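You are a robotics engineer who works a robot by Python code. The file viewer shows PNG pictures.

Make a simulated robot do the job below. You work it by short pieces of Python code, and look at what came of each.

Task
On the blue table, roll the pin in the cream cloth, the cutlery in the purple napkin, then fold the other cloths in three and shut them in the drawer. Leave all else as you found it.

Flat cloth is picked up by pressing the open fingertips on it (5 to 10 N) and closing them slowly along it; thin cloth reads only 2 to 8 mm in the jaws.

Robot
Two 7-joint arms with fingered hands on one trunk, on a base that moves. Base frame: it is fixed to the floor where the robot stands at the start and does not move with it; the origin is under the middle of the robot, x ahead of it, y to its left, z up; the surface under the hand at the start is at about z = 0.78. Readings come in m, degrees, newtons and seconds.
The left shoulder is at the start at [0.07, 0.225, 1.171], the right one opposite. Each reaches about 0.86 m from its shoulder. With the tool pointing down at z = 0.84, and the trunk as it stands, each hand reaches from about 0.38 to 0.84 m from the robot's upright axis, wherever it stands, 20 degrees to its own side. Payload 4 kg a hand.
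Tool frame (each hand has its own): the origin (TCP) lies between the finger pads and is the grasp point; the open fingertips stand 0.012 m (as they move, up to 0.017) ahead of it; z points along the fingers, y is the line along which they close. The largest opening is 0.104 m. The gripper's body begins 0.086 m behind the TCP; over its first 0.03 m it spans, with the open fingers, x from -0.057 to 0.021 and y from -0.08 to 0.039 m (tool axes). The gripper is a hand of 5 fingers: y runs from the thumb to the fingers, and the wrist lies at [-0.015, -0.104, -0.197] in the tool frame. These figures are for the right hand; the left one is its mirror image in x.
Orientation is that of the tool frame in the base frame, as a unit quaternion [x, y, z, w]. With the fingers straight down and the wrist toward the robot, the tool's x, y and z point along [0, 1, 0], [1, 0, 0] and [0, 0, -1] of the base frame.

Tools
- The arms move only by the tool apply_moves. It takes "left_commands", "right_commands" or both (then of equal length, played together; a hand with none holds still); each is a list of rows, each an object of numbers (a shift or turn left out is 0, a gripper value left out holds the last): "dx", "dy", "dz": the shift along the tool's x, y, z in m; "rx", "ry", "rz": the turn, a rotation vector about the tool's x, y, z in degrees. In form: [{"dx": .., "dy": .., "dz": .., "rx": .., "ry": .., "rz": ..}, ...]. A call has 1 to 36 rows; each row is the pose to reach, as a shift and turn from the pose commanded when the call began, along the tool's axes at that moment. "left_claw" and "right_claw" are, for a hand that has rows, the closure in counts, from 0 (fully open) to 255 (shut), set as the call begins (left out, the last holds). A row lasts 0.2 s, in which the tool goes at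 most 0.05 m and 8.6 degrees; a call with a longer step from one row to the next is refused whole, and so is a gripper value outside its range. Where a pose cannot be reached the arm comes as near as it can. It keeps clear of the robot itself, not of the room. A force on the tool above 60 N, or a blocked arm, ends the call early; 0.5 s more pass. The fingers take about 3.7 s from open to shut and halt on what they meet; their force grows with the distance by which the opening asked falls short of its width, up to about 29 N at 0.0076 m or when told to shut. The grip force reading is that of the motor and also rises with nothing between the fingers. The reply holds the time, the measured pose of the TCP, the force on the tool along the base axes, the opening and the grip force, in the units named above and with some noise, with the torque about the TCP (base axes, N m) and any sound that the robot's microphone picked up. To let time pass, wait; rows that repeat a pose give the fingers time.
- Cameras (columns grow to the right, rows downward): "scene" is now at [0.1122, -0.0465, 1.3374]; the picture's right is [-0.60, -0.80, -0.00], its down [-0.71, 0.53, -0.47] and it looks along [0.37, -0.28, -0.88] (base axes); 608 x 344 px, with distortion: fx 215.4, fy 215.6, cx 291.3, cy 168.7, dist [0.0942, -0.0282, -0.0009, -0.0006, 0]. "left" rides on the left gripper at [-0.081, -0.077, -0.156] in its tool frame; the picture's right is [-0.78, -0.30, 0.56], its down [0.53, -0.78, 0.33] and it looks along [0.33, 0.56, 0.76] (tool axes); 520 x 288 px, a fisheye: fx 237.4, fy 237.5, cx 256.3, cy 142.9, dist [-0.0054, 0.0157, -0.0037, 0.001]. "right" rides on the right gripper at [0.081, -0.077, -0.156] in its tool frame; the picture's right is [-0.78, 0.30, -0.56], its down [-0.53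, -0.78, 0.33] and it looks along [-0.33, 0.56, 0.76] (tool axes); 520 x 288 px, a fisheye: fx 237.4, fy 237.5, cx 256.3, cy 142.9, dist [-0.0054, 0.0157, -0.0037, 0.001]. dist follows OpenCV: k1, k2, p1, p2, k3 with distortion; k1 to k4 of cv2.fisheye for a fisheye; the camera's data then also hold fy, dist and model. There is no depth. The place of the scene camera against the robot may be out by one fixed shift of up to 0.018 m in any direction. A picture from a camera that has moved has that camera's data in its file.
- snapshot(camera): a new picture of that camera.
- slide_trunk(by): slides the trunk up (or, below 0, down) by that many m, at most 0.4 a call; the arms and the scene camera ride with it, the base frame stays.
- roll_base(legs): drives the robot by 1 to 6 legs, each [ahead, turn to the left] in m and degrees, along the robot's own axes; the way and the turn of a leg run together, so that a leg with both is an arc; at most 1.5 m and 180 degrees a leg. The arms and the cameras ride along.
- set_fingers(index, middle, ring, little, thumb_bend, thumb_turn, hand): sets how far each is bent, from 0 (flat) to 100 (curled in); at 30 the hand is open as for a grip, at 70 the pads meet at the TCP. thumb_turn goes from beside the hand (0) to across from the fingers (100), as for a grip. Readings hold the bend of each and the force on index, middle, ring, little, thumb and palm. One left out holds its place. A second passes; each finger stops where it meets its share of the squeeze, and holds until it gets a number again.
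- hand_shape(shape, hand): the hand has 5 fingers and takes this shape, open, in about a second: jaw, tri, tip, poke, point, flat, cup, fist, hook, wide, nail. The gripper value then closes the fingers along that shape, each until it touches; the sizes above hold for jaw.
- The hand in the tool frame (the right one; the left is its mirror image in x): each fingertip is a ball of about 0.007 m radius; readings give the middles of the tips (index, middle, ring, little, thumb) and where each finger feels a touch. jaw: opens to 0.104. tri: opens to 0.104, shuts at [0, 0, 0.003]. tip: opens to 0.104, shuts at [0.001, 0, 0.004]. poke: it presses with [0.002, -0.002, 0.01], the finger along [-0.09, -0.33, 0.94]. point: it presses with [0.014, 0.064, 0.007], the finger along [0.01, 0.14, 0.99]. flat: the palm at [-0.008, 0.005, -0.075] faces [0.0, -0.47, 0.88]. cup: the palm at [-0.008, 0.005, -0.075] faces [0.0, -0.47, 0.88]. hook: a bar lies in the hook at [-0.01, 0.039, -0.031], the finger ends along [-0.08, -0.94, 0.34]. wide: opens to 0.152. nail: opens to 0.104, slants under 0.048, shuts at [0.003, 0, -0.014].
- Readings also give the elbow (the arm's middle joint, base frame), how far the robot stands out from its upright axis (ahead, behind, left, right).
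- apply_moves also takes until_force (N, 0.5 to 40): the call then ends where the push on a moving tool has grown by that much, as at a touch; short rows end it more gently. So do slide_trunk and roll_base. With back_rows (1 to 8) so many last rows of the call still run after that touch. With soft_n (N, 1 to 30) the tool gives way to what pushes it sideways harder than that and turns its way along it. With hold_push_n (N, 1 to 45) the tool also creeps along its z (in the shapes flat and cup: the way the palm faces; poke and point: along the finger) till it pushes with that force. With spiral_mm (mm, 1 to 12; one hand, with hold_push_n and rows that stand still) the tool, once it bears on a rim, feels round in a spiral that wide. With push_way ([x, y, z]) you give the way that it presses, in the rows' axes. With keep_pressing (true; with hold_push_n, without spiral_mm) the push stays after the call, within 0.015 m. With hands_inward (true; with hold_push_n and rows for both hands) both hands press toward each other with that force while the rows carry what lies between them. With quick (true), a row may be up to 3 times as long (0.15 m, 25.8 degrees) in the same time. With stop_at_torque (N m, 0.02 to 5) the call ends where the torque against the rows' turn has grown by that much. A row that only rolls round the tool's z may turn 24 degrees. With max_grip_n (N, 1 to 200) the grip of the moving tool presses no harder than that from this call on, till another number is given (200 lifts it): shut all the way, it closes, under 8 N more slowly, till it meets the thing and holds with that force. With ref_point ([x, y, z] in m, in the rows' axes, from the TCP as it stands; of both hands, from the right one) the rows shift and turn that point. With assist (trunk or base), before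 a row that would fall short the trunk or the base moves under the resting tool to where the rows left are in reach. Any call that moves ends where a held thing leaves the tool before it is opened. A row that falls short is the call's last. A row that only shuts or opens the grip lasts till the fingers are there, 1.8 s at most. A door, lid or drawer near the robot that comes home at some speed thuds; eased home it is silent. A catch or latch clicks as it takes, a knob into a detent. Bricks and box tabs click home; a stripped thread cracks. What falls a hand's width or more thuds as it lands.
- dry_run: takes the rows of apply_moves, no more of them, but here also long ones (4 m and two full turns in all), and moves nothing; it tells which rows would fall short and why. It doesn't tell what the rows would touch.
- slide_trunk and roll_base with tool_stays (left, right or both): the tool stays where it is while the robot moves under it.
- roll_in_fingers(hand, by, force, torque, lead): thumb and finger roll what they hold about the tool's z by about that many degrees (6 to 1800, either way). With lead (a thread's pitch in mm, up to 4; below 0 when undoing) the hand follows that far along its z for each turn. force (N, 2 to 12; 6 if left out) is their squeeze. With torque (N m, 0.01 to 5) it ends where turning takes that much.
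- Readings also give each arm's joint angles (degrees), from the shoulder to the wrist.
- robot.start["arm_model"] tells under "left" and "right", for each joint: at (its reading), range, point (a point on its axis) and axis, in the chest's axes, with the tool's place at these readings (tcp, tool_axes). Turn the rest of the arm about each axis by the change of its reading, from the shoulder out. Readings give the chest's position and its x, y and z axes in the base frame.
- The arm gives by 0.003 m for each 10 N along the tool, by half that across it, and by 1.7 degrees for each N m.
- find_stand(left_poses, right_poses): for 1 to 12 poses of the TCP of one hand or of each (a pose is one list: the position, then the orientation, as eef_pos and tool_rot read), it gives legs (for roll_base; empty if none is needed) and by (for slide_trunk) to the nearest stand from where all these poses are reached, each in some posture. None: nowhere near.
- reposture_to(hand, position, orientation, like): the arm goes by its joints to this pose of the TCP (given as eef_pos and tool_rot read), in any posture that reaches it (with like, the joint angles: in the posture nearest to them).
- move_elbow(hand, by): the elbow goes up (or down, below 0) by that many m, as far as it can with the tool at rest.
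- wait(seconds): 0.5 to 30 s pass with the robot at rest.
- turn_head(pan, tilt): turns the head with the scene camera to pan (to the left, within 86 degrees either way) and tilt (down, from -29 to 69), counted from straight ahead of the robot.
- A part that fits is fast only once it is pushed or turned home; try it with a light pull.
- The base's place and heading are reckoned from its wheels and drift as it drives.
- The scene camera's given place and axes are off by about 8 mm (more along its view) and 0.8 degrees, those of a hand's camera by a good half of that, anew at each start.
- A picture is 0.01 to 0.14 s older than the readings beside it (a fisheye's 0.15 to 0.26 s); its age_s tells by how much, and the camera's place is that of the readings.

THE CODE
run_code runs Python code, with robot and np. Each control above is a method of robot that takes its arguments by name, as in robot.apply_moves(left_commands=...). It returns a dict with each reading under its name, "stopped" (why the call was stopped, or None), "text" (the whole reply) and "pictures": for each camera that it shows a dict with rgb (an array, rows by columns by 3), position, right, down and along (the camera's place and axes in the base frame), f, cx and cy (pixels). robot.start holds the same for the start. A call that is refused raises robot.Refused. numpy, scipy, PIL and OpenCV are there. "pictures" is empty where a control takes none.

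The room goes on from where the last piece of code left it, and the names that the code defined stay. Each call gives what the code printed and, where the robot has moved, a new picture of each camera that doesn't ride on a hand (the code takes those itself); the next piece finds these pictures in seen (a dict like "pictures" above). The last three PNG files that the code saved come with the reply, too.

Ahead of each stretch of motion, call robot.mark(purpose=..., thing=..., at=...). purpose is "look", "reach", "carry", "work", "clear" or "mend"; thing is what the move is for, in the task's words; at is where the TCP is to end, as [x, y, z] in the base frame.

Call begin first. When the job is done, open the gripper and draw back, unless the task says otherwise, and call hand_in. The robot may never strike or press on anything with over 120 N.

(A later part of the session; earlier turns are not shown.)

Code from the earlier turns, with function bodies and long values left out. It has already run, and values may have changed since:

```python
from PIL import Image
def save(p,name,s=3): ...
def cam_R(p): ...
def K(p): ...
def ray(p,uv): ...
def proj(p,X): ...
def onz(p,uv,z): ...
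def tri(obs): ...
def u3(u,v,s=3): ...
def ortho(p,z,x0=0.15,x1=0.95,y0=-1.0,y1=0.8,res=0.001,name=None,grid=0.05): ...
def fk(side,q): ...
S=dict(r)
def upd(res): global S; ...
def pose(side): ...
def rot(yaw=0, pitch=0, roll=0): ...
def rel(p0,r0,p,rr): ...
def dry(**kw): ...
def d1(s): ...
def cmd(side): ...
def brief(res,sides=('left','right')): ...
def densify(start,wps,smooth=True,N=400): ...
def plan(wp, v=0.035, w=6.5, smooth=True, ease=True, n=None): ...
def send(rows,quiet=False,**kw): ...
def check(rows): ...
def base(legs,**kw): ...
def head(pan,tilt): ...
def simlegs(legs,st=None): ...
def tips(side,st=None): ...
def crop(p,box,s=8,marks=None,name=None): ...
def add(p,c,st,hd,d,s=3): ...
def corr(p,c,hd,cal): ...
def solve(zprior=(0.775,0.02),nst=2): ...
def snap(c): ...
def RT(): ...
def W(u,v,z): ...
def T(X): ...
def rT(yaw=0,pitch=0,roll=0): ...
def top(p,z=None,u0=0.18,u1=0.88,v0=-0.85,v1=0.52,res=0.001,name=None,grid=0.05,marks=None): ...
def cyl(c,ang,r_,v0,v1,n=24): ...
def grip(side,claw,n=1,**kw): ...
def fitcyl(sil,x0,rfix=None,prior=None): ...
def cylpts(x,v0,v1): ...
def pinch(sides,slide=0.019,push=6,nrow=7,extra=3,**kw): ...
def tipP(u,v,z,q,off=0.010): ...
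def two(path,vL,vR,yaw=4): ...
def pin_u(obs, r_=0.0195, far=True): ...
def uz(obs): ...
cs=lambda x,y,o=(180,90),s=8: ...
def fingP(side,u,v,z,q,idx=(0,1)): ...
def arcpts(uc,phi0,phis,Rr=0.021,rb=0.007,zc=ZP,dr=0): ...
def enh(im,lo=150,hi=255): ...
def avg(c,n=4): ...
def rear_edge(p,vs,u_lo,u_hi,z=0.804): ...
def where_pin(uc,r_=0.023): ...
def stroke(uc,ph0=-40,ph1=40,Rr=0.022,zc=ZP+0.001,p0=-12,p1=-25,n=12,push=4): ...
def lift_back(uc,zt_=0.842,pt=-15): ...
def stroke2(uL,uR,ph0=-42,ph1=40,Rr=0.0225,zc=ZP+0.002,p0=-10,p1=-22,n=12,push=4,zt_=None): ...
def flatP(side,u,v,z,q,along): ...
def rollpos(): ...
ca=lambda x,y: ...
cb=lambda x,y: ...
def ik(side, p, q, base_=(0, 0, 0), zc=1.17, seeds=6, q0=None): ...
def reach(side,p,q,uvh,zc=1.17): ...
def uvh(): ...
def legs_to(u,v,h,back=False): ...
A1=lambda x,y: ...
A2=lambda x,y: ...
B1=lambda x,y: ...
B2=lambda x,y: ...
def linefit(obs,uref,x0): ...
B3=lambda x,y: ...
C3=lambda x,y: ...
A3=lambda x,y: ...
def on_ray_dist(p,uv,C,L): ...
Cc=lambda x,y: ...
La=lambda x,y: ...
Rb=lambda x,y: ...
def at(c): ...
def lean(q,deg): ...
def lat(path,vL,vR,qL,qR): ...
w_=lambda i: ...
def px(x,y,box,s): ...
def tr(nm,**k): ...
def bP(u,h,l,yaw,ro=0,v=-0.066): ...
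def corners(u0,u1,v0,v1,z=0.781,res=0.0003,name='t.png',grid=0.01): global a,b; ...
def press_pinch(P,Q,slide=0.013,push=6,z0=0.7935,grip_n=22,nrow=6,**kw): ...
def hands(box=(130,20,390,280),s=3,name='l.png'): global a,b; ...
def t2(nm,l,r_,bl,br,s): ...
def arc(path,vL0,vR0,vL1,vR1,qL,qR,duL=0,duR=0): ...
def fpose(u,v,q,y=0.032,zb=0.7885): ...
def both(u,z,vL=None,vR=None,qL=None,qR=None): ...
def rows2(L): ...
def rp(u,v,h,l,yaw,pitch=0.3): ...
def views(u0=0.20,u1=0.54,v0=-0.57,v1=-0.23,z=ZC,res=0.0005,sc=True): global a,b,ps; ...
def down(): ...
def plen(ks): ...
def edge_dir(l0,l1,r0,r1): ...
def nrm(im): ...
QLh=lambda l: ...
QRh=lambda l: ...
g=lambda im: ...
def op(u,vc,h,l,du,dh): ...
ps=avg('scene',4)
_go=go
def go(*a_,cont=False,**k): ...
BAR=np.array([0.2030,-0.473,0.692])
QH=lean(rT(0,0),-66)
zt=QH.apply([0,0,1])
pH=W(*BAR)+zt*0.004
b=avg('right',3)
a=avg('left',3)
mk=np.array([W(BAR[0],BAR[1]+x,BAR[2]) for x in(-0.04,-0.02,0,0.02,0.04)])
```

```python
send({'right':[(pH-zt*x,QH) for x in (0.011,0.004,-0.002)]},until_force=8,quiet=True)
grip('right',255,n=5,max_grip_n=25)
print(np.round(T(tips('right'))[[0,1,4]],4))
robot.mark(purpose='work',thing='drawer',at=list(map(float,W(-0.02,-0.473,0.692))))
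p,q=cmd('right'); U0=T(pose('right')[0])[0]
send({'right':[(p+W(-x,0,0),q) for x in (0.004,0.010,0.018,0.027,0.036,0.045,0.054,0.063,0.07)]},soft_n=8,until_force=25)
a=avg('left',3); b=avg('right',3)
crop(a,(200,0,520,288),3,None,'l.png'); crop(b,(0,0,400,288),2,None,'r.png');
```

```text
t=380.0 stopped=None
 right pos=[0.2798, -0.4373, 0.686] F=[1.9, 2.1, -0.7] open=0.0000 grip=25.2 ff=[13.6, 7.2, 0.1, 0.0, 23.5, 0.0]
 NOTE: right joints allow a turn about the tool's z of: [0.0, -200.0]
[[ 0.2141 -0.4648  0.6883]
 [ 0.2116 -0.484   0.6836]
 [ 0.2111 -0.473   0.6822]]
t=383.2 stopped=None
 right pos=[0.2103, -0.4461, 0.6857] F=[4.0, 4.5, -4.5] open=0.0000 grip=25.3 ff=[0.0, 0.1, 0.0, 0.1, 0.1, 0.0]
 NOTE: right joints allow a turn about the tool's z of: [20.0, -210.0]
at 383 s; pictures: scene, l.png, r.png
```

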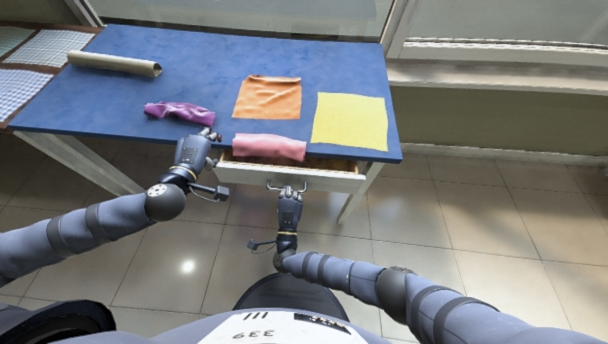

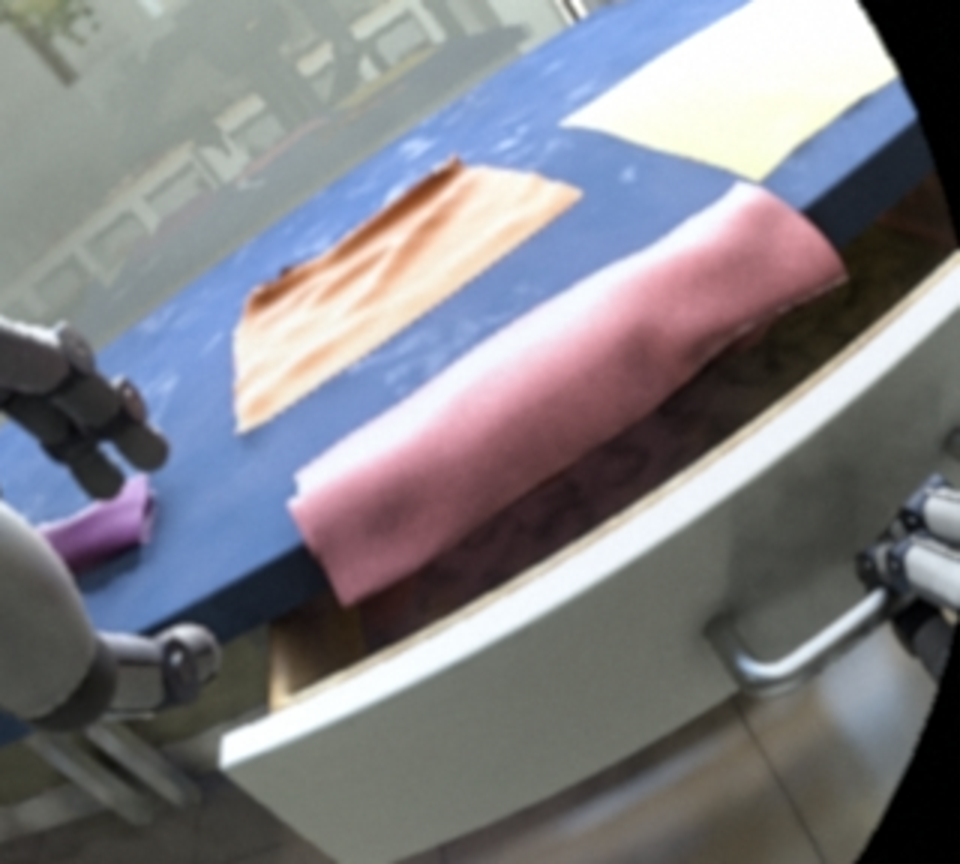

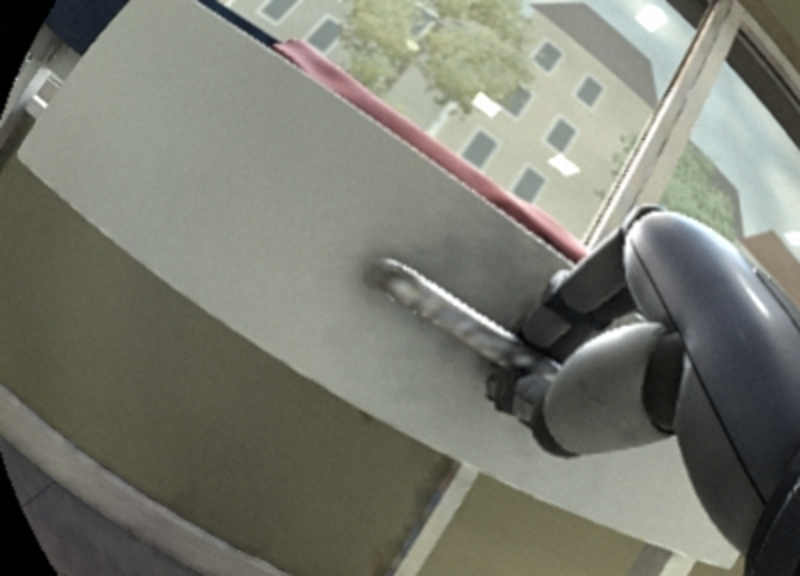

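```python
p,q=cmd('right'); u=T(p)[0]; print(U0-u)
ok=0
for d_ in (0.12,0.14,0.16,0.18,0.20,0.22,0.24,0.26):
    n=int(d_/0.02); t=check({'right':[(p+W(-d_*(i+1)/n,0,0),q) for i in range(n)]}); print(d_,t[:110])
    if 'fall short' in t: break
    ok=d_
def column(pic,pts):
    c=T(np.array(pic['position']))
    for uv in pts:
        d=RT().inv().apply(ray(pic,uv)[0]); print([np.round(c+d*(z-c[2])/d[2],3) for z in(0.25,0.3,0.35)])
d_=min(ok,0.2)-0.0
n=int(np.ceil(d_/0.012))
send({'right':[(p+W(-d_*(i+1)/n,0,0),q) for i in range(n)]},soft_n=8,until_force=18)
print('open by',U0-T(pose('right')[0])[0],S['right_elbow'],S['right_joint angles'])
a=avg('left',3); ps=avg('scene',4)
crop(a,(200,0,520,288),3,None,'l.png'); crop(ps,(170,110,410,310),4,None,'s.png');
```

```text
0.07156031537141438
0.12 every row is in reach
right fingertips at the last pose, as now bent (base frame): [[0.095, -0.462, 0.691], [0
0.14 every row is in reach
right fingertips at the last pose, as now bent (base frame): [[0.075, -0.465, 0.691], [0
0.16 every row is in reach
right fingertips at the last pose, as now bent (base frame): [[0.055, -0.468, 0.691], [0
0.18 every row is in reach
right fingertips at the last pose, as now bent (base frame): [[0.035, -0.471, 0.691], [0
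0.2 every row is in reach
right fingertips at the last pose, as now bent (base frame): [[0.016, -0.474, 0.691], [0
0.22 every row is in reach
right fingertips at the last pose, as now bent (base frame): [[-0.004, -0.477, 0.691], [
0.24 every row is in reach
right fingertips at the last pose, as now bent (base frame): [[-0.024, -0.48, 0.691], [-
0.26 every row is in reach
right fingertips at the last pose, as now bent (base frame): [[-0.044, -0.483, 0.691], [
t=391.7 stopped=None
 right pos=[0.0127, -0.4748, 0.6859] F=[2.0, 9.1, -4.8] open=0.0000 grip=25.3 ff=[0.0, 0.0, 0.1, 0.1, 0.0, 0.0]
 NOTE: right joints allow a turn about the tool's z of: [40.0, -210.0]
open by 0.26969899792587004 [-0.137, -0.776, 0.841] [1.3, 4.3, -97.1, 64.7, -97.8, -101.9, 118.1]
at 392 s; pictures: scene, l.png, s.png
```

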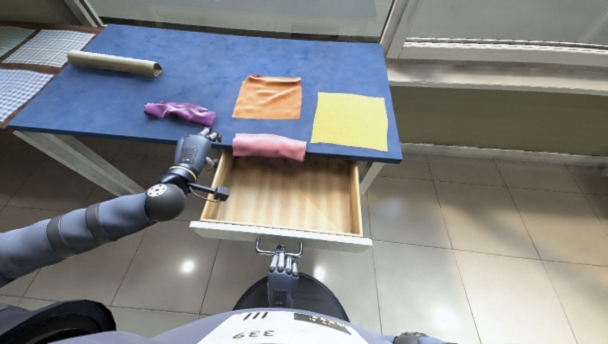

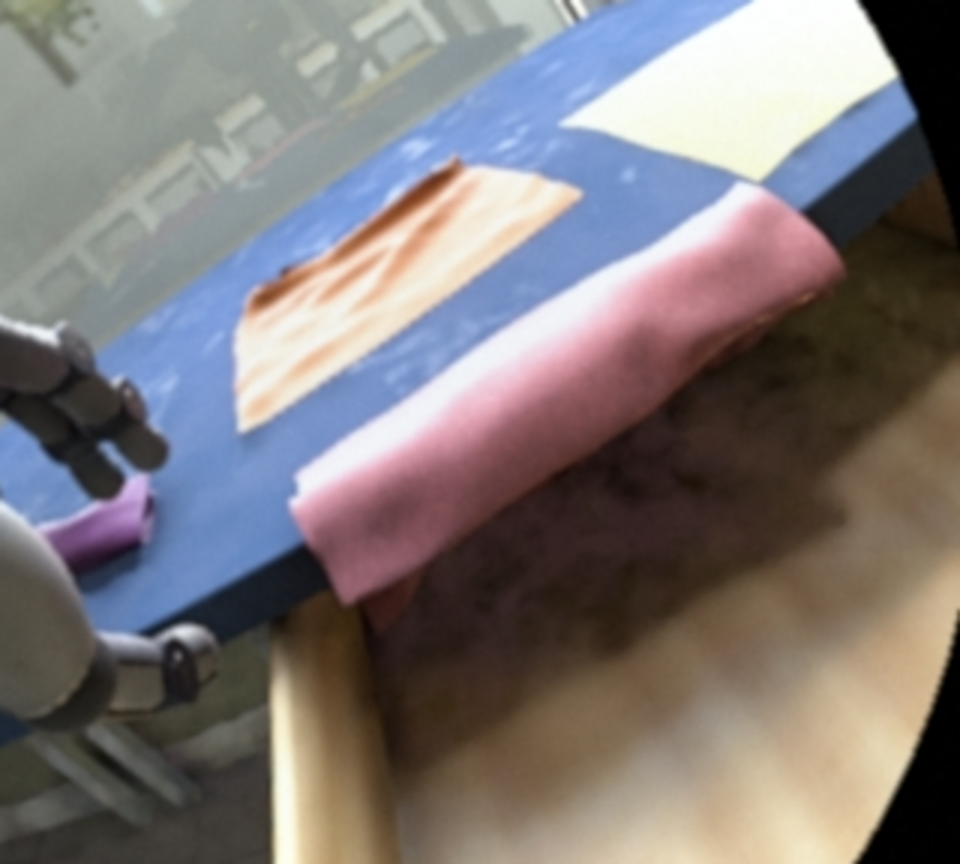

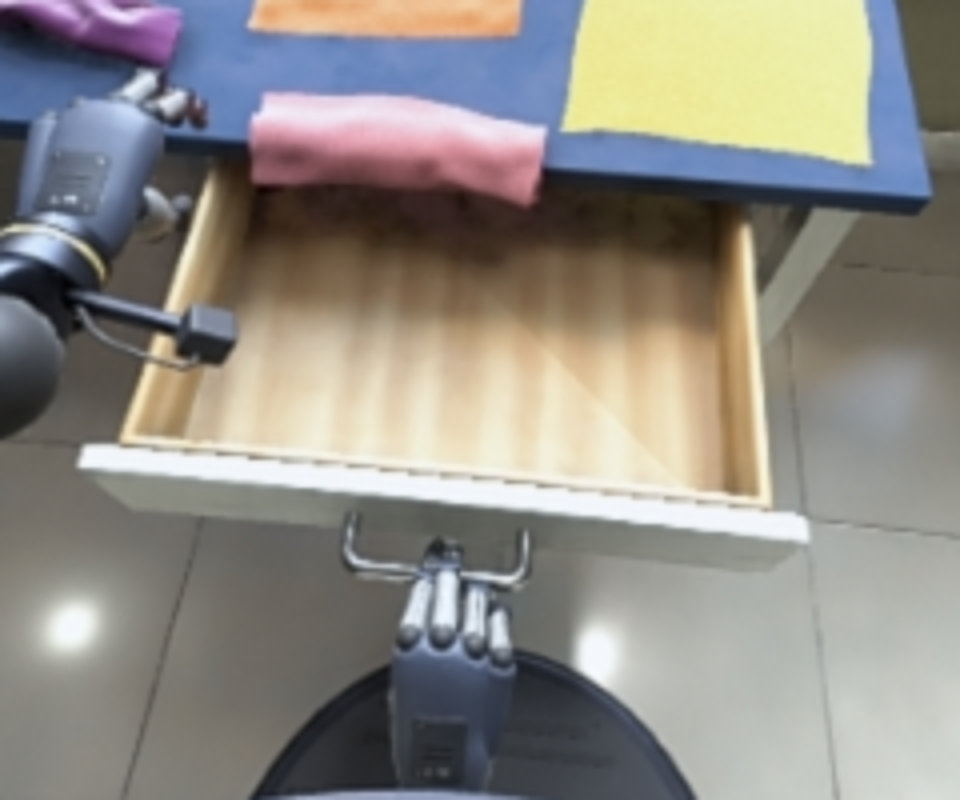

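```python
p,q=cmd('right'); n=6
rows={'right':[(p+W(-0.06*(i+1)/n,0.0012*(i+1)/n+0.001,-0.0005),q) for i in range(n)]}
t=check(rows); print(t[:100]); assert 'fall short' not in t
send(rows,soft_n=6,until_force=10)
OPEN=U0-T(pose('right')[0])[0]; print('open by',OPEN,T(pose('right')[0]),S['right_elbow'],S['right_joint angles'])
a=avg('left',3); ps=avg('scene',5); b=avg('right',2)
crop(a,(200,0,520,288),3,None,'l.png'); crop(ps,(170,130,410,290),5,None,'s.png');
```

```text
every row is in reach
right fingertips at the last pose, as now bent (base frame): [[-0.044, -0.481,
t=394.5 stopped=None
 right pos=[-0.0465, -0.482, 0.686] F=[2.8, 4.2, -3.6] open=0.0000 grip=24.9 ff=[0.1, 0.1, 0.1, 0.0, 0.0, 0.0]
 NOTE: right joints allow a turn about the tool's z of: [30.0, -240.0]
open by 0.3293069139307241 [-0.1189 -0.4694  0.686 ] [-0.168, -0.773, 0.841] [-3.7, 3.0, -100.2, 60.7, -102.5, -107.1, 119.6]
at 395 s; pictures: scene, l.png, s.png
```

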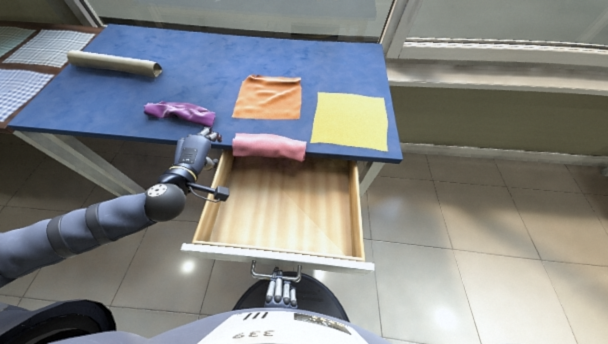

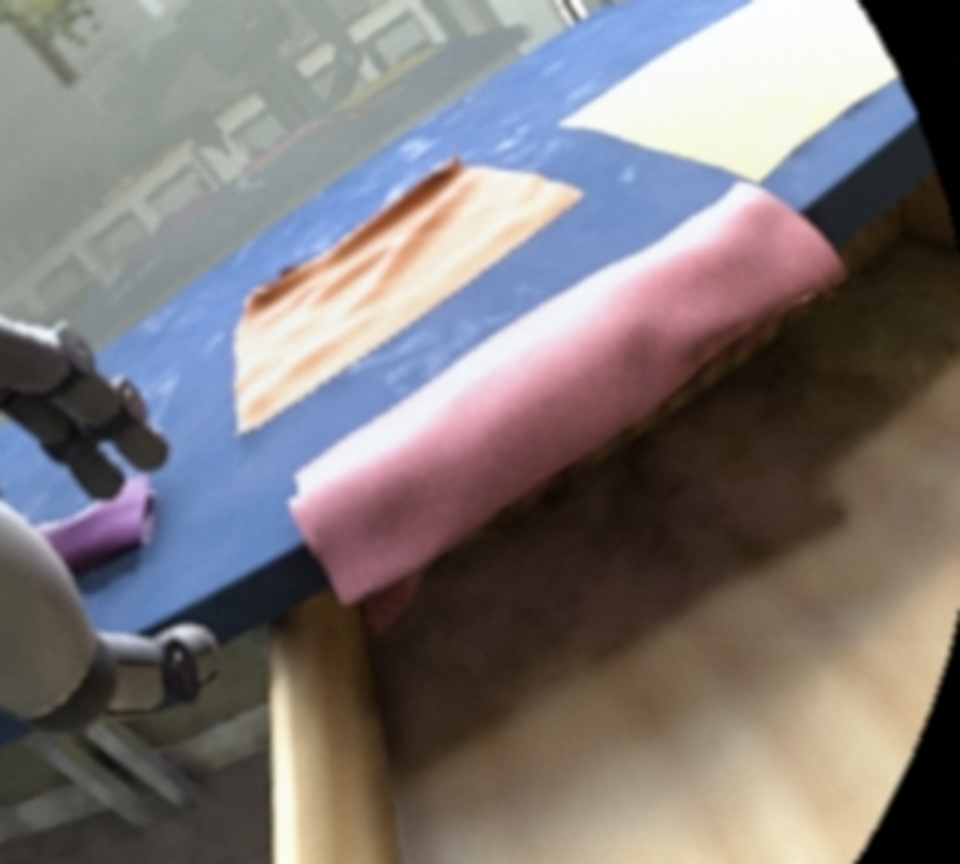

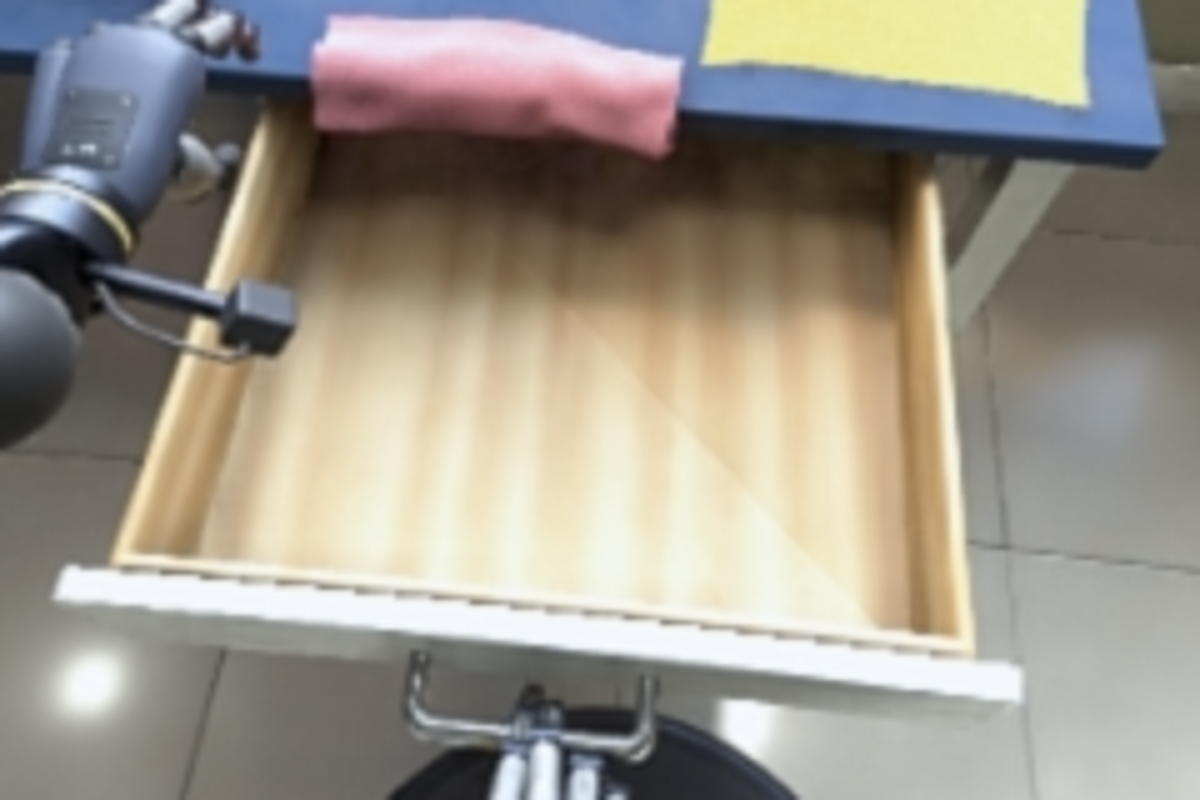

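```python
def vz(obs):
    A=[];B=[]
    for p,uv in obs:
        c=T(np.array(p['position'])); d=RT().inv().apply(ray(p,uv)[0]); n=np.array([d[2],-d[1]]); n/=np.linalg.norm(n); A.append(n); B.append(n@c[1:])
    return np.linalg.lstsq(np.array(A),np.array(B),rcond=None)[0]
L=lambda x,y:(a,px(x,y,(200,0),3)); Sx=lambda x,y:(ps,px(x,y,(170,130),5))
print('left wall outer top',vz([L(271,700),L(274,850),Sx(250,140),Sx(130,510)]))
print('left wall foot',vz([L(380,720),L(403,850),Sx(305,200),Sx(205,520)]))
for z in(0.65,0.655,0.66): print(z,np.round(T(onz(ps,np.array([px(205,520,(170,130),5),px(305,200,(170,130),5),px(908,600,(170,130),5),px(893,200,(170,130),5)]),z)),3).tolist())
for z in(0.725,0.73,0.735): print(z,np.round(T(onz(ps,np.array([px(112,562,(170,130),5),px(128,553,(170,130),5),px(975,652,(170,130),5),px(960,638,(170,130),5),px(937,170,(170,130),5)]),z)),3).tolist())
print(np.round(T(onz(ps,np.array([px(65,567,(170,130),5),px(53,600,(170,130),5),px(1020,665,(170,130),5),px(1022,700,(170,130),5)]),0.7485)),3).tolist())
print('back corner',T(onz(a,px(905,235,(200,0),3),0.655)[0]))
p,q=cmd('right'); zt=q.apply([0,0,1])
QS=lean(rT(5,0),-50)
wpR=[(p-zt*0.012,q),(p-zt*0.028+W(0,0,0.005),q),(W(-0.135,-0.50,0.76),lean(rT(0),-60)),(W(-0.09,-0.52,0.815),lean(rT(3),-52)),(W(0.05,-0.51,0.815),QS),(W(0.15,-0.505,0.775),QS)]
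print(check(plan({'right':wpR},0.03,5))[:400])
```

```text
left wall outer top [-0.2353  0.7319]
left wall foot [-0.3585  0.9397]
0.65 [[-0.022, -0.246, 0.65], [0.216, -0.253, 0.65], [-0.034, -0.688, 0.65], [0.254, -0.696, 0.65]]
0.655 [[-0.024, -0.248, 0.655], [0.213, -0.255, 0.655], [-0.035, -0.687, 0.655], [0.251, -0.695, 0.655]]
0.66 [[-0.025, -0.25, 0.66], [0.21, -0.257, 0.66], [-0.036, -0.686, 0.66], [0.248, -0.693, 0.66]]
0.725 [[-0.066, -0.232, 0.725], [-0.06, -0.239, 0.725], [-0.073, -0.703, 0.725], [-0.067, -0.696, 0.725], [0.234, -0.708, 0.725]]
0.73 [[-0.067, -0.234, 0.73], [-0.062, -0.241, 0.73], [-0.074, -0.701, 0.73], [-0.068, -0.694, 0.73], [0.23, -0.706, 0.73]]
0.735 [[-0.068, -0.236, 0.735], [-0.063, -0.243, 0.735], [-0.075, -0.7, 0.735], [-0.069, -0.693, 0.735], [0.227, -0.705, 0.735]]
[[-0.074, -0.219, 0.748], [-0.091, -0.219, 0.748], [-0.081, -0.718, 0.748], [-0.097, -0.716, 0.748]]
back corner [ 0.3264 -0.6891  0.655 ]
right hand would fall short: row 1, 2, 3, 4 (row 1: the arm would meet the robot's body; short by 0.011 m and 0.0 degrees; another posture of the arm reaches the last pose; with assist the robot looks for a place from which the rows are in reach)
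right fingertips at the last pose, as now bent (base frame): [[0.229, -0.475, 0.776], [0.225, -0.488, 0.772], [0.177, -0.511, 0.816], [0.176, -0.523, 0.8
at 395 s; pictures: scene
```

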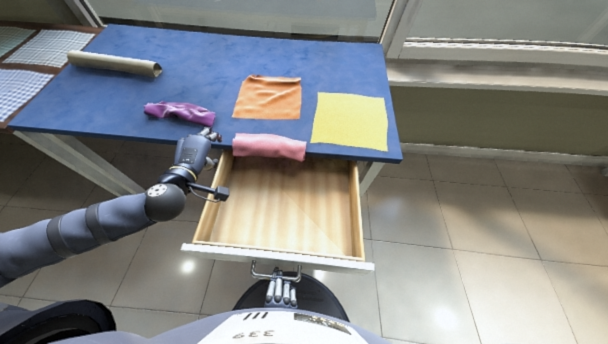

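```python
ZF=0.648
def qq(yaw,l): return rp(0,0,0,l,yaw,0)[1]
QSL=qq(-7,-50); QSR=qq(7,-50)
for y1,y2 in[(8,18),(12,25),(15,30),(20,35)]:
    wpR=[(p-zt*0.008+W(0,-0.002,0.002),qq(y1,-64)),(p-zt*0.028+W(0,-0.010,0.007),qq(y2,-62)),(W(-0.135,-0.50,0.765),qq(y2,-58)),(W(-0.09,-0.515,0.815),qq(y2*0.7,-52)),(W(0.05,-0.51,0.815),QSR),(W(0.15,-0.503,0.775),QSR)]
    t=check(plan({'right':wpR},0.03,5)); print(y1,y2,t[:150])
    if 'fall short' not in t: break
assert 'fall short' not in t
robot.mark(purpose='clear',thing='drawer',at=list(map(float,W(-0.135,-0.50,0.765))))
grip('right',150,n=6,max_grip_n=15)
print(np.round(T(tips('right'))[[0,1,4]],4))
go(right=wpR[:3],v=0.02,w=5,cont=True)
b=snap('right'); save(b,'r.png')
```

```text
8 18 right hand would fall short: row 3, 4, 5, 6 (row 3: the arm would meet the robot's body; short by 0.013 m and 6.0 degrees; another posture of the arm 
12 25 every row is in reach
right fingertips at the last pose, as now bent (base frame): [[0.228, -0.473, 0.776], [0.225, -0.486, 0.771], [0.18, -0.514, 0.8
t=396.5 stopped=None
 right pos=[-0.0481, -0.4833, 0.6876] F=[0.1, 1.7, -2.5] open=0.0430 grip=0.1 ff=[0.0, 0.1, 0.0, 0.0, 0.1, 0.1]
 NOTE: right joints allow a turn about the tool's z of: [30.0, -240.0]
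[[-0.1068 -0.4613  0.7132]
 [-0.1065 -0.4797  0.7121]
 [-0.1288 -0.4706  0.6588]]
t=398.8 stopped=None
 right pos=[-0.0585, -0.516, 0.7656] F=[-2.5, 1.6, -2.8] open=0.0432 grip=0.0 ff=[0.0, 0.0, 0.0, 0.0, 0.0, 0.0]
 NOTE: right joints allow a turn about the tool's z of: [20.0, -140.0]
at 399 s; pictures: scene, r.png
```

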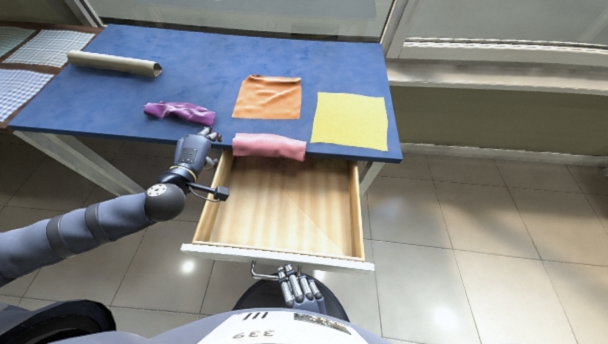

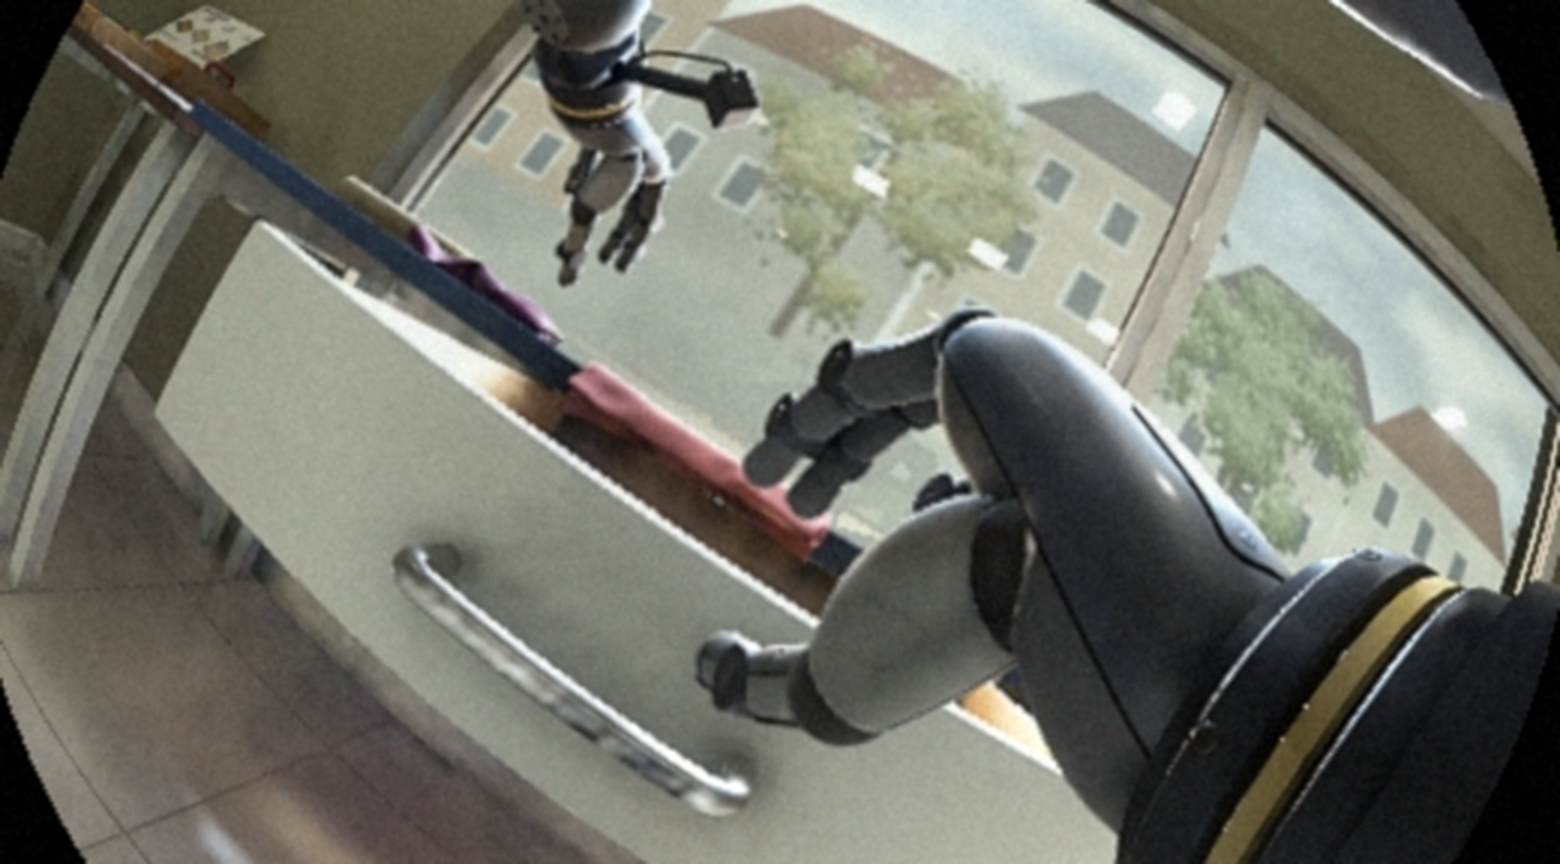

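```python
VL,VR=-0.309,-0.503
robot.mark(purpose='reach',thing='pink cloth',at=list(map(float,W(0.228,VR,0.785))))
go(right=[(W(-0.09,-0.515,0.815),qq(17,-52)),(W(0.05,-0.51,0.818),QSR),(W(0.135,VR,0.79),QSR)],
   left=[(W(0.15,-0.28,0.838),qq(-3,-42)),(W(0.14,-0.30,0.815),qq(-6,-48)),(W(0.135,VL,0.79),QSL)],v=0.035,w=5,left_claw=150,right_claw=150)
for s_ in('left','right'):
    upd(robot.set_fingers(index=8,middle=8,thumb_bend=68,thumb_turn=100,hand=s_)); print(S[s_+'_fingertips'],S[s_+'_bend'],'\n',np.round(T(tips(s_))[[0,1,4]],4),S[s_+'_elbow'])
a=avg('left',3); b=avg('right',3)
crop(a,(60,0,520,288),3,None,'l.png'); crop(b,(0,0,460,288),3,None,'r.png');
```

```text
t=401.5 stopped=None
 left pos=[0.181, -0.2847, 0.7893] F=[-1.5, 0.0, 3.1] open=0.0410 grip=0.0 ff=[0.1, 0.1, 0.1, 0.0, 0.0, 0.0]
 right pos=[0.2097, -0.4781, 0.7901] F=[-1.7, 0.8, -1.5] open=0.0432 grip=0.0 ff=[0.1, 0.1, 0.0, 0.0, 0.0, 0.0]
 NOTE: left joints allow a turn about the tool's z of: [80.0, -150.0] | right joints allow a turn about the tool's z of: [80.0, -190.0]
[[-0.0076, 0.0584, 0.0019], [0.0114, 0.0593, 0.0049], [0.0243, -0.0067, -0.0551], [0.0362, -0.0089, -0.062], [-0.0006, -0.01, 0.0029]] [33.0, 30.0, 95.0, 96.0, 69.0, 100.0] 
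 [[ 0.1738 -0.321   0.8327]
 [ 0.179  -0.3025  0.8314]
 [ 0.1316 -0.3089  0.7798]] [-0.243, -0.076, 0.958]
[[0.0076, 0.0614, -0.0002], [-0.0114, 0.0615, 0.0037], [-0.025, -0.0074, -0.0549], [-0.0355, -0.007, -0.0623], [0.0004, -0.0096, 0.003]] [30.0, 28.0, 95.0, 96.0, 69.0, 100.0] 
 [[ 0.1726 -0.4923  0.8377]
 [ 0.1779 -0.5108  0.8351]
 [ 0.1307 -0.5041  0.781 ]] [-0.024, -0.858, 0.875]
at 404 s; pictures: scene, l.png, r.png
```

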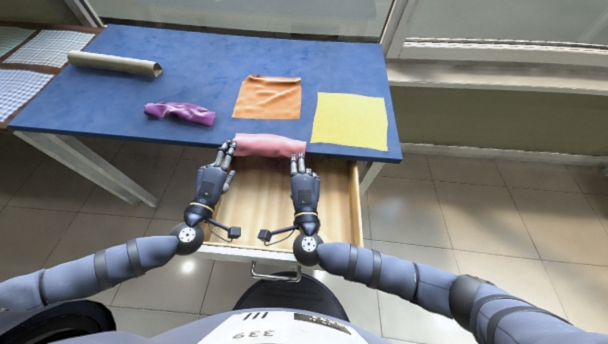

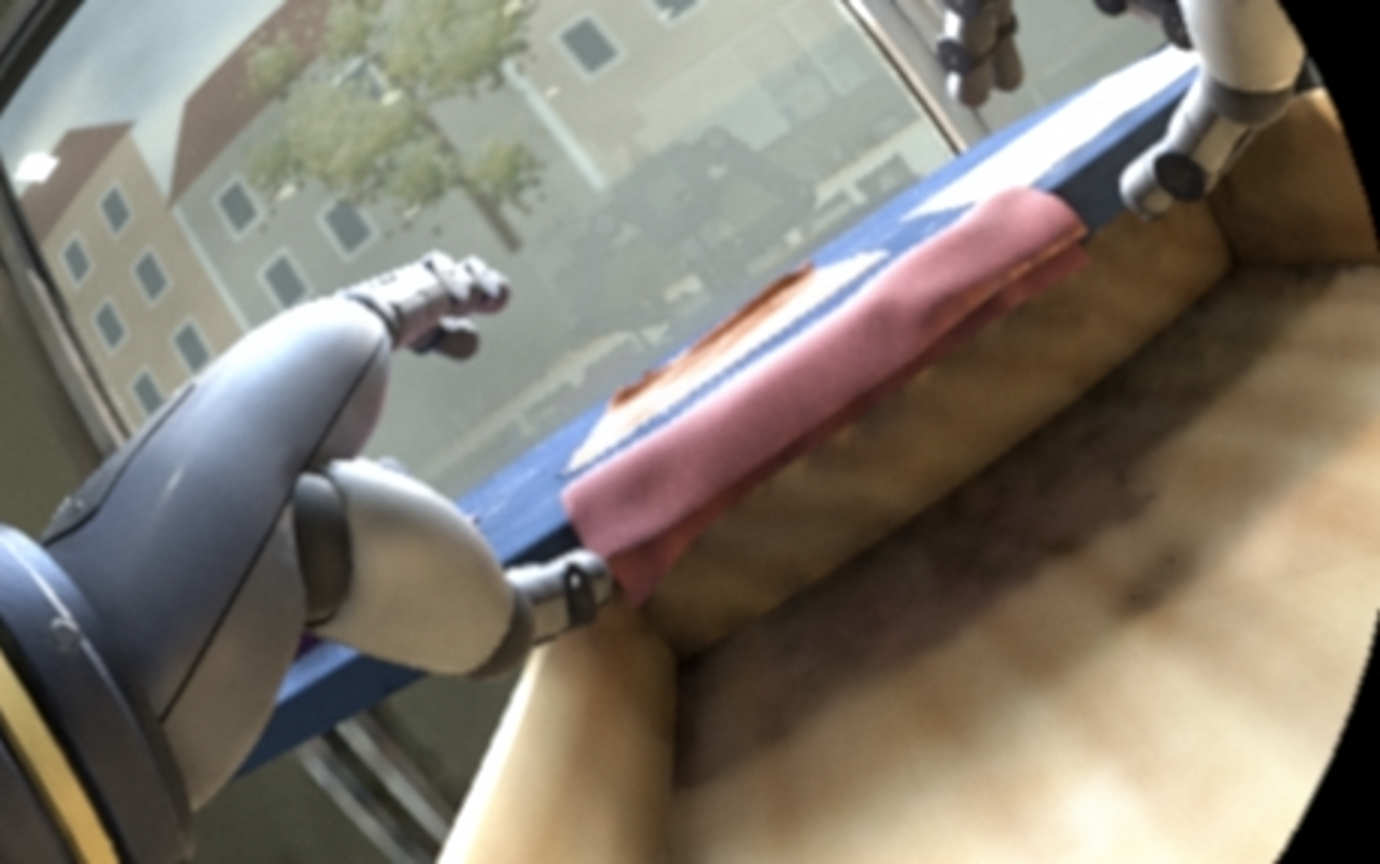

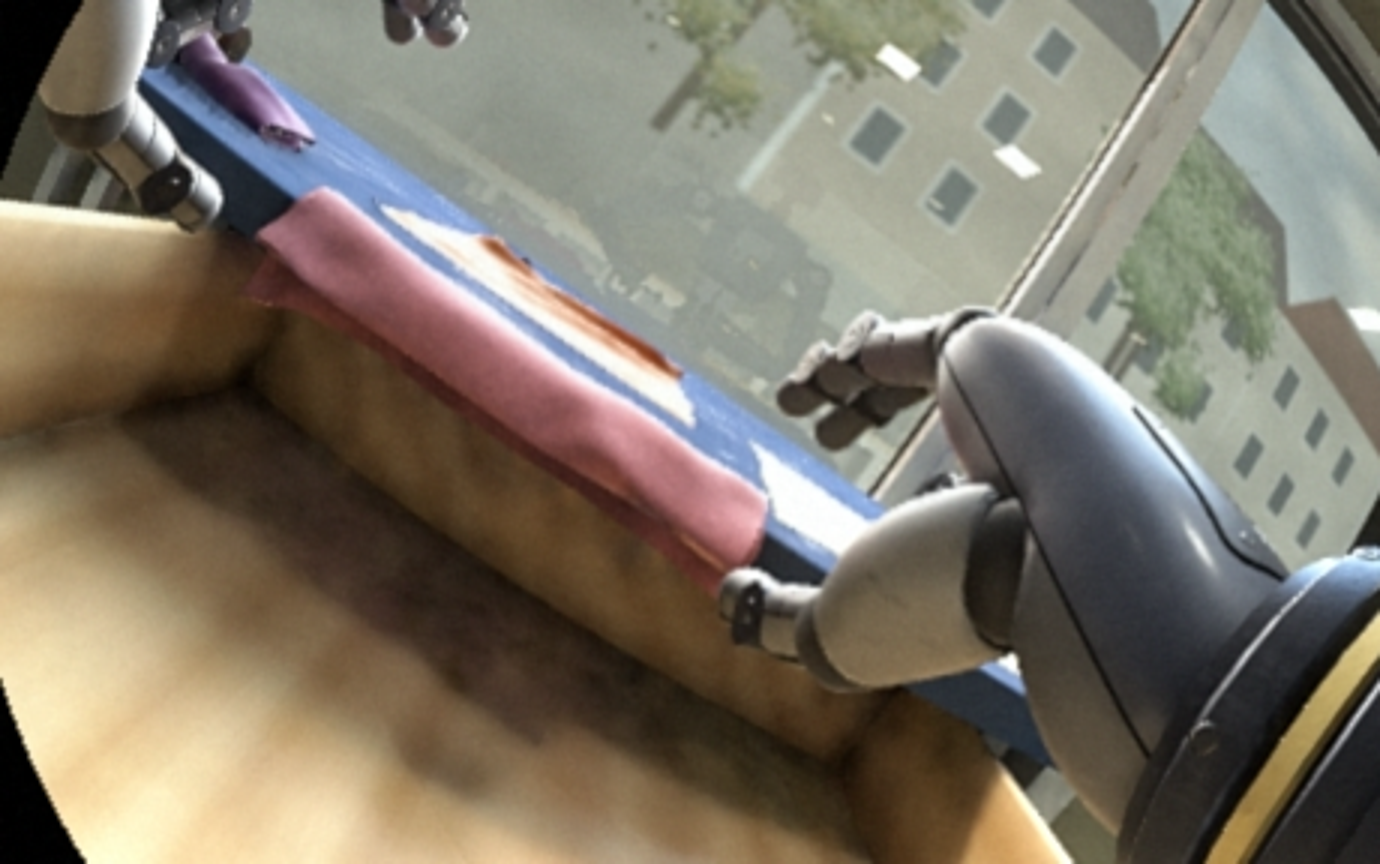

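```python
pl,pr=a,b; BL=(60,0);BR=(0,0);SL=SR=3
tr('flap L',l=(640,603),r=(248,292)); tr('crease L',l=(597,558),r=(256,235)); tr('crease R',l=(1085,230),r=(745,575)); tr('flap R',l=(1088,262),r=(720,598))
tr('back-left floor',l=(680,657),r=(245,385)); tr('back-right floor',l=(1230,263),r=(846,772))
def th(u,v,z,q): return (W(u,v,z)-q.apply([0,-0.0098,0.003]),q)
go(left=[th(0.160,VL,0.752,QSL),th(0.188,VL,0.728,QSL)],right=[th(0.160,VR,0.756,QSR),th(0.188,VR,0.733,QSR)],v=0.012)
for s_ in('left','right'): print(S[s_+'_bend'],'\n',np.round(T(tips(s_))[[0,1,4]],4),S[s_+'_elbow'])
a=avg('left',3); b=avg('right',3)
crop(a,(60,0,520,288),3,None,'l.png'); crop(b,(0,0,460,288),3,None,'r.png');
```

```text
flap L [ 0.22   -0.2925  0.7381] [0.0008 0.0008]
crease L [ 0.198 -0.296  0.767] [0.001 0.001]
crease R [ 0.2168 -0.5282  0.7612] [0.0007 0.0007]
flap R [ 0.2285 -0.5291  0.7451] [0.0005 0.0005]
back-left floor [ 0.3184 -0.2632  0.6612] [0.0018 0.0018]
back-right floor [ 0.3939 -0.7489  0.623 ] [0.0034 0.0034]
t=406.1 stopped=None
 left pos=[0.2377, -0.2768, 0.7364] F=[0.1, -0.3, 2.7] open=0.0868 grip=0.1 ff=[0.1, 0.0, 0.0, 0.0, 0.0, 0.0]
 right pos=[0.2658, -0.4687, 0.7423] F=[-2.0, 0.4, -0.2] open=0.0814 grip=0.0 ff=[0.0, 0.0, 0.0, 0.1, 0.0, 0.0]
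 NOTE: left joints allow a turn about the tool's z of: [130.0, -150.0] | right joints allow a turn about the tool's z of: [70.0, -130.0]
[6.0, 8.0, 95.0, 96.0, 69.0, 100.0] 
 [[ 0.2369 -0.3254  0.8144]
 [ 0.2493 -0.3053  0.8158]
 [ 0.1888 -0.3097  0.7269]] [-0.208, -0.107, 0.923]
[10.0, 9.0, 95.0, 96.0, 69.0, 100.0] 
 [[ 0.235  -0.4886  0.8145]
 [ 0.2462 -0.5088  0.8202]
 [ 0.188  -0.5035  0.733 ]] [-0.007, -0.833, 0.876]
at 406 s; pictures: scene, l.png, r.png
```

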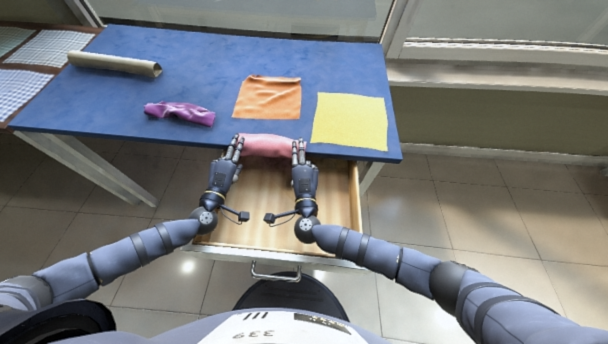

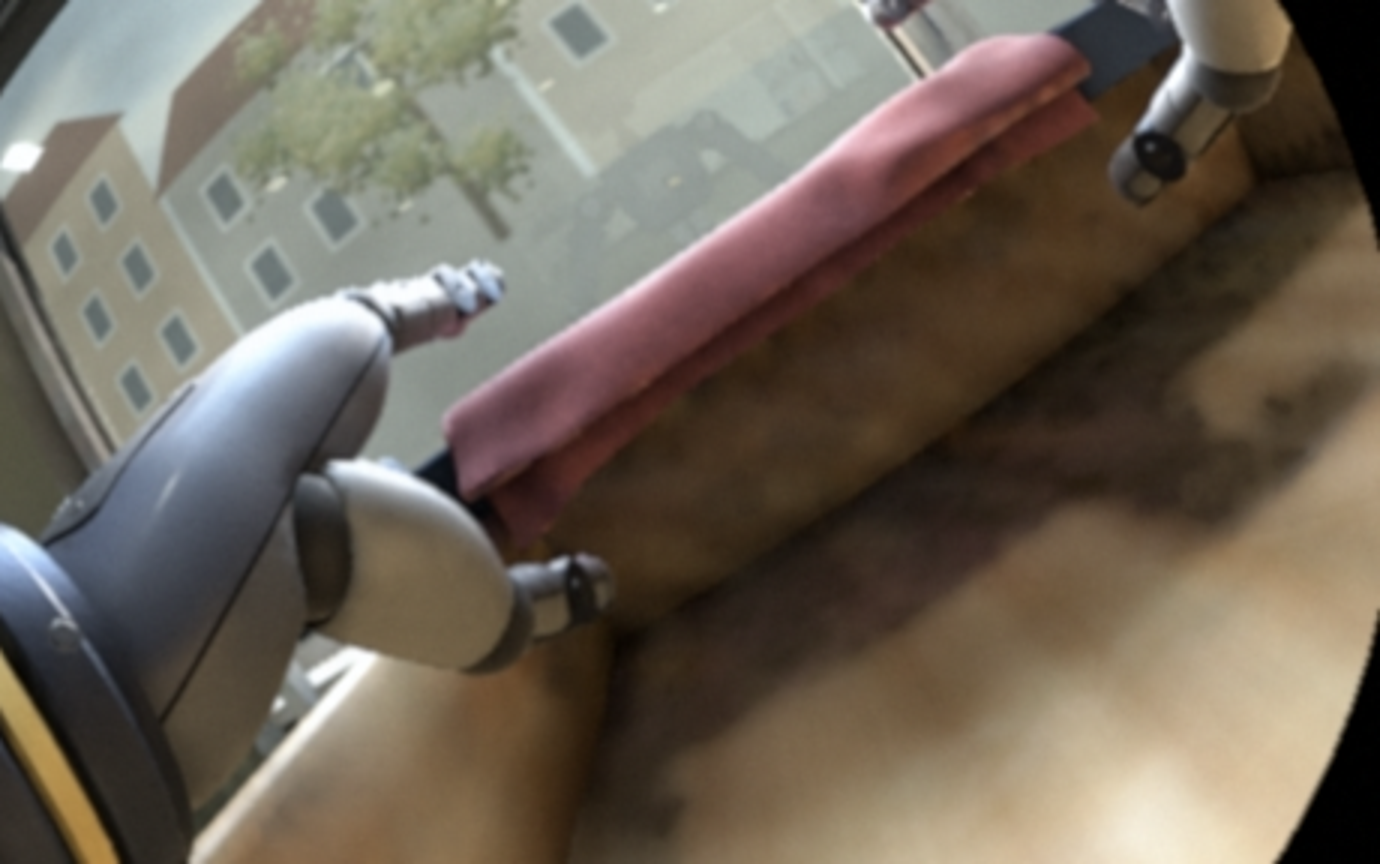

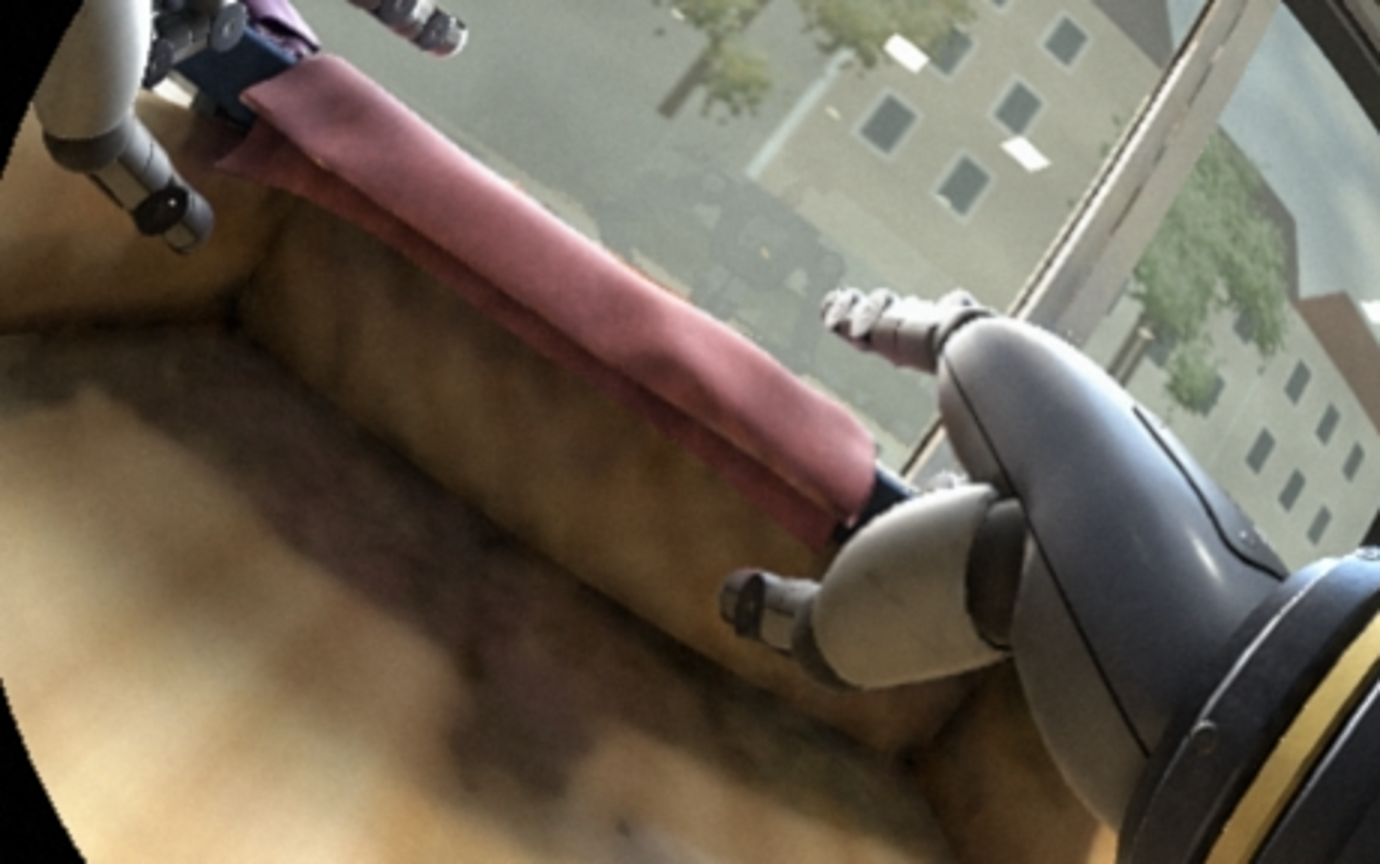

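```python
pl,pr=a,b
tr('flap R',l=(1100,120),r=(822,553)); tr('crease R',l=(1088,72),r=(848,522)); tr('flap L',l=(522,555),r=(213,167)); tr('crease L',l=(463,497),r=(241,97))
tr('L thumb tip',l=(592,580),r=(192,226)); tr('L thumb ring',l=(490,615),r=(92,135))
tr('R thumb tip',l=(1135,180),r=(738,590)); tr('R thumb ring',l=(1228,78),r=(835,635))
print(T(np.array(a['position'])),T(np.array(b['position'])))
```

```text
flap R [ 0.2247 -0.5283  0.7466] [0.0003 0.0003]
crease R [ 0.2073 -0.5219  0.7623] [0.0003 0.0003]
flap L [ 0.216  -0.2896  0.7376] [0.0003 0.0003]
crease L [ 0.2132 -0.2865  0.7622] [0.0011 0.0011]
L thumb tip [ 0.1915 -0.3113  0.7256] [0.0003 0.0003]
L thumb ring [ 0.1409 -0.3061  0.7433] [0.0009 0.0009]
R thumb tip [ 0.1859 -0.4999  0.7324] [0.0002 0.0002]
R thumb ring [ 0.1406 -0.5078  0.7481] [0.0001 0.0001]
[ 0.0128 -0.3711  0.7737] [ 0.011  -0.442   0.7833]
at 406 s; pictures: none, as the robot has not moved
```

```python
r=send({'left':[th(u,VL,0.7275,QSL) for u in (0.198,0.209,0.219,0.225,0.228)],'right':[th(u,VR,0.733,QSR) for u in (0.199,0.211,0.222,0.230,0.234)]},until_force=6)
for s_ in('left','right'): print(np.round(T(tips(s_))[[0,1,4]],4))
a=avg('left',2); b=avg('right',2)
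g=lambda im:(255*(im/255.0)**0.7).astype(np.uint8)
Image.fromarray(g(np.vstack([crop(a,(150,0,520,230),3),crop(b,(0,0,370,230),3)]))).save('l.png')
```

```text
t=408.6 stopped=stopped in row 5 (right hand): the force on the tool changed by as much as was asked; the commanded pose now lies on the row's line, as far along as the tool got
 left pos=[0.2721, -0.2717, 0.7361] F=[-0.2, -0.2, 3.6] open=0.0869 grip=0.0 ff=[0.0, 0.1, 0.1, 0.0, 0.1, 0.0]
 right pos=[0.3047, -0.4628, 0.7433] F=[-2.2, 1.8, -2.2] open=0.0817 grip=1.1 ff=[0.1, 0.1, 1.2, 0.1, 0.0, 0.1]
 NOTE: left joints allow a turn about the tool's z of: [120.0, -150.0] | right joints allow a turn about the tool's z of: [60.0, -130.0] | stopped in row 5 (right hand): the force on the tool changed by as much as was asked; the commanded pose now lies on the row's line, as far along as the tool got
[[ 0.2716 -0.3254  0.8142]
 [ 0.2839 -0.3052  0.8156]
 [ 0.2236 -0.3098  0.7266]]
[[ 0.2754 -0.4882  0.8166]
 [ 0.2855 -0.5085  0.8231]
 [ 0.2273 -0.5036  0.734 ]]
at 409 s; pictures: scene, l.png
```

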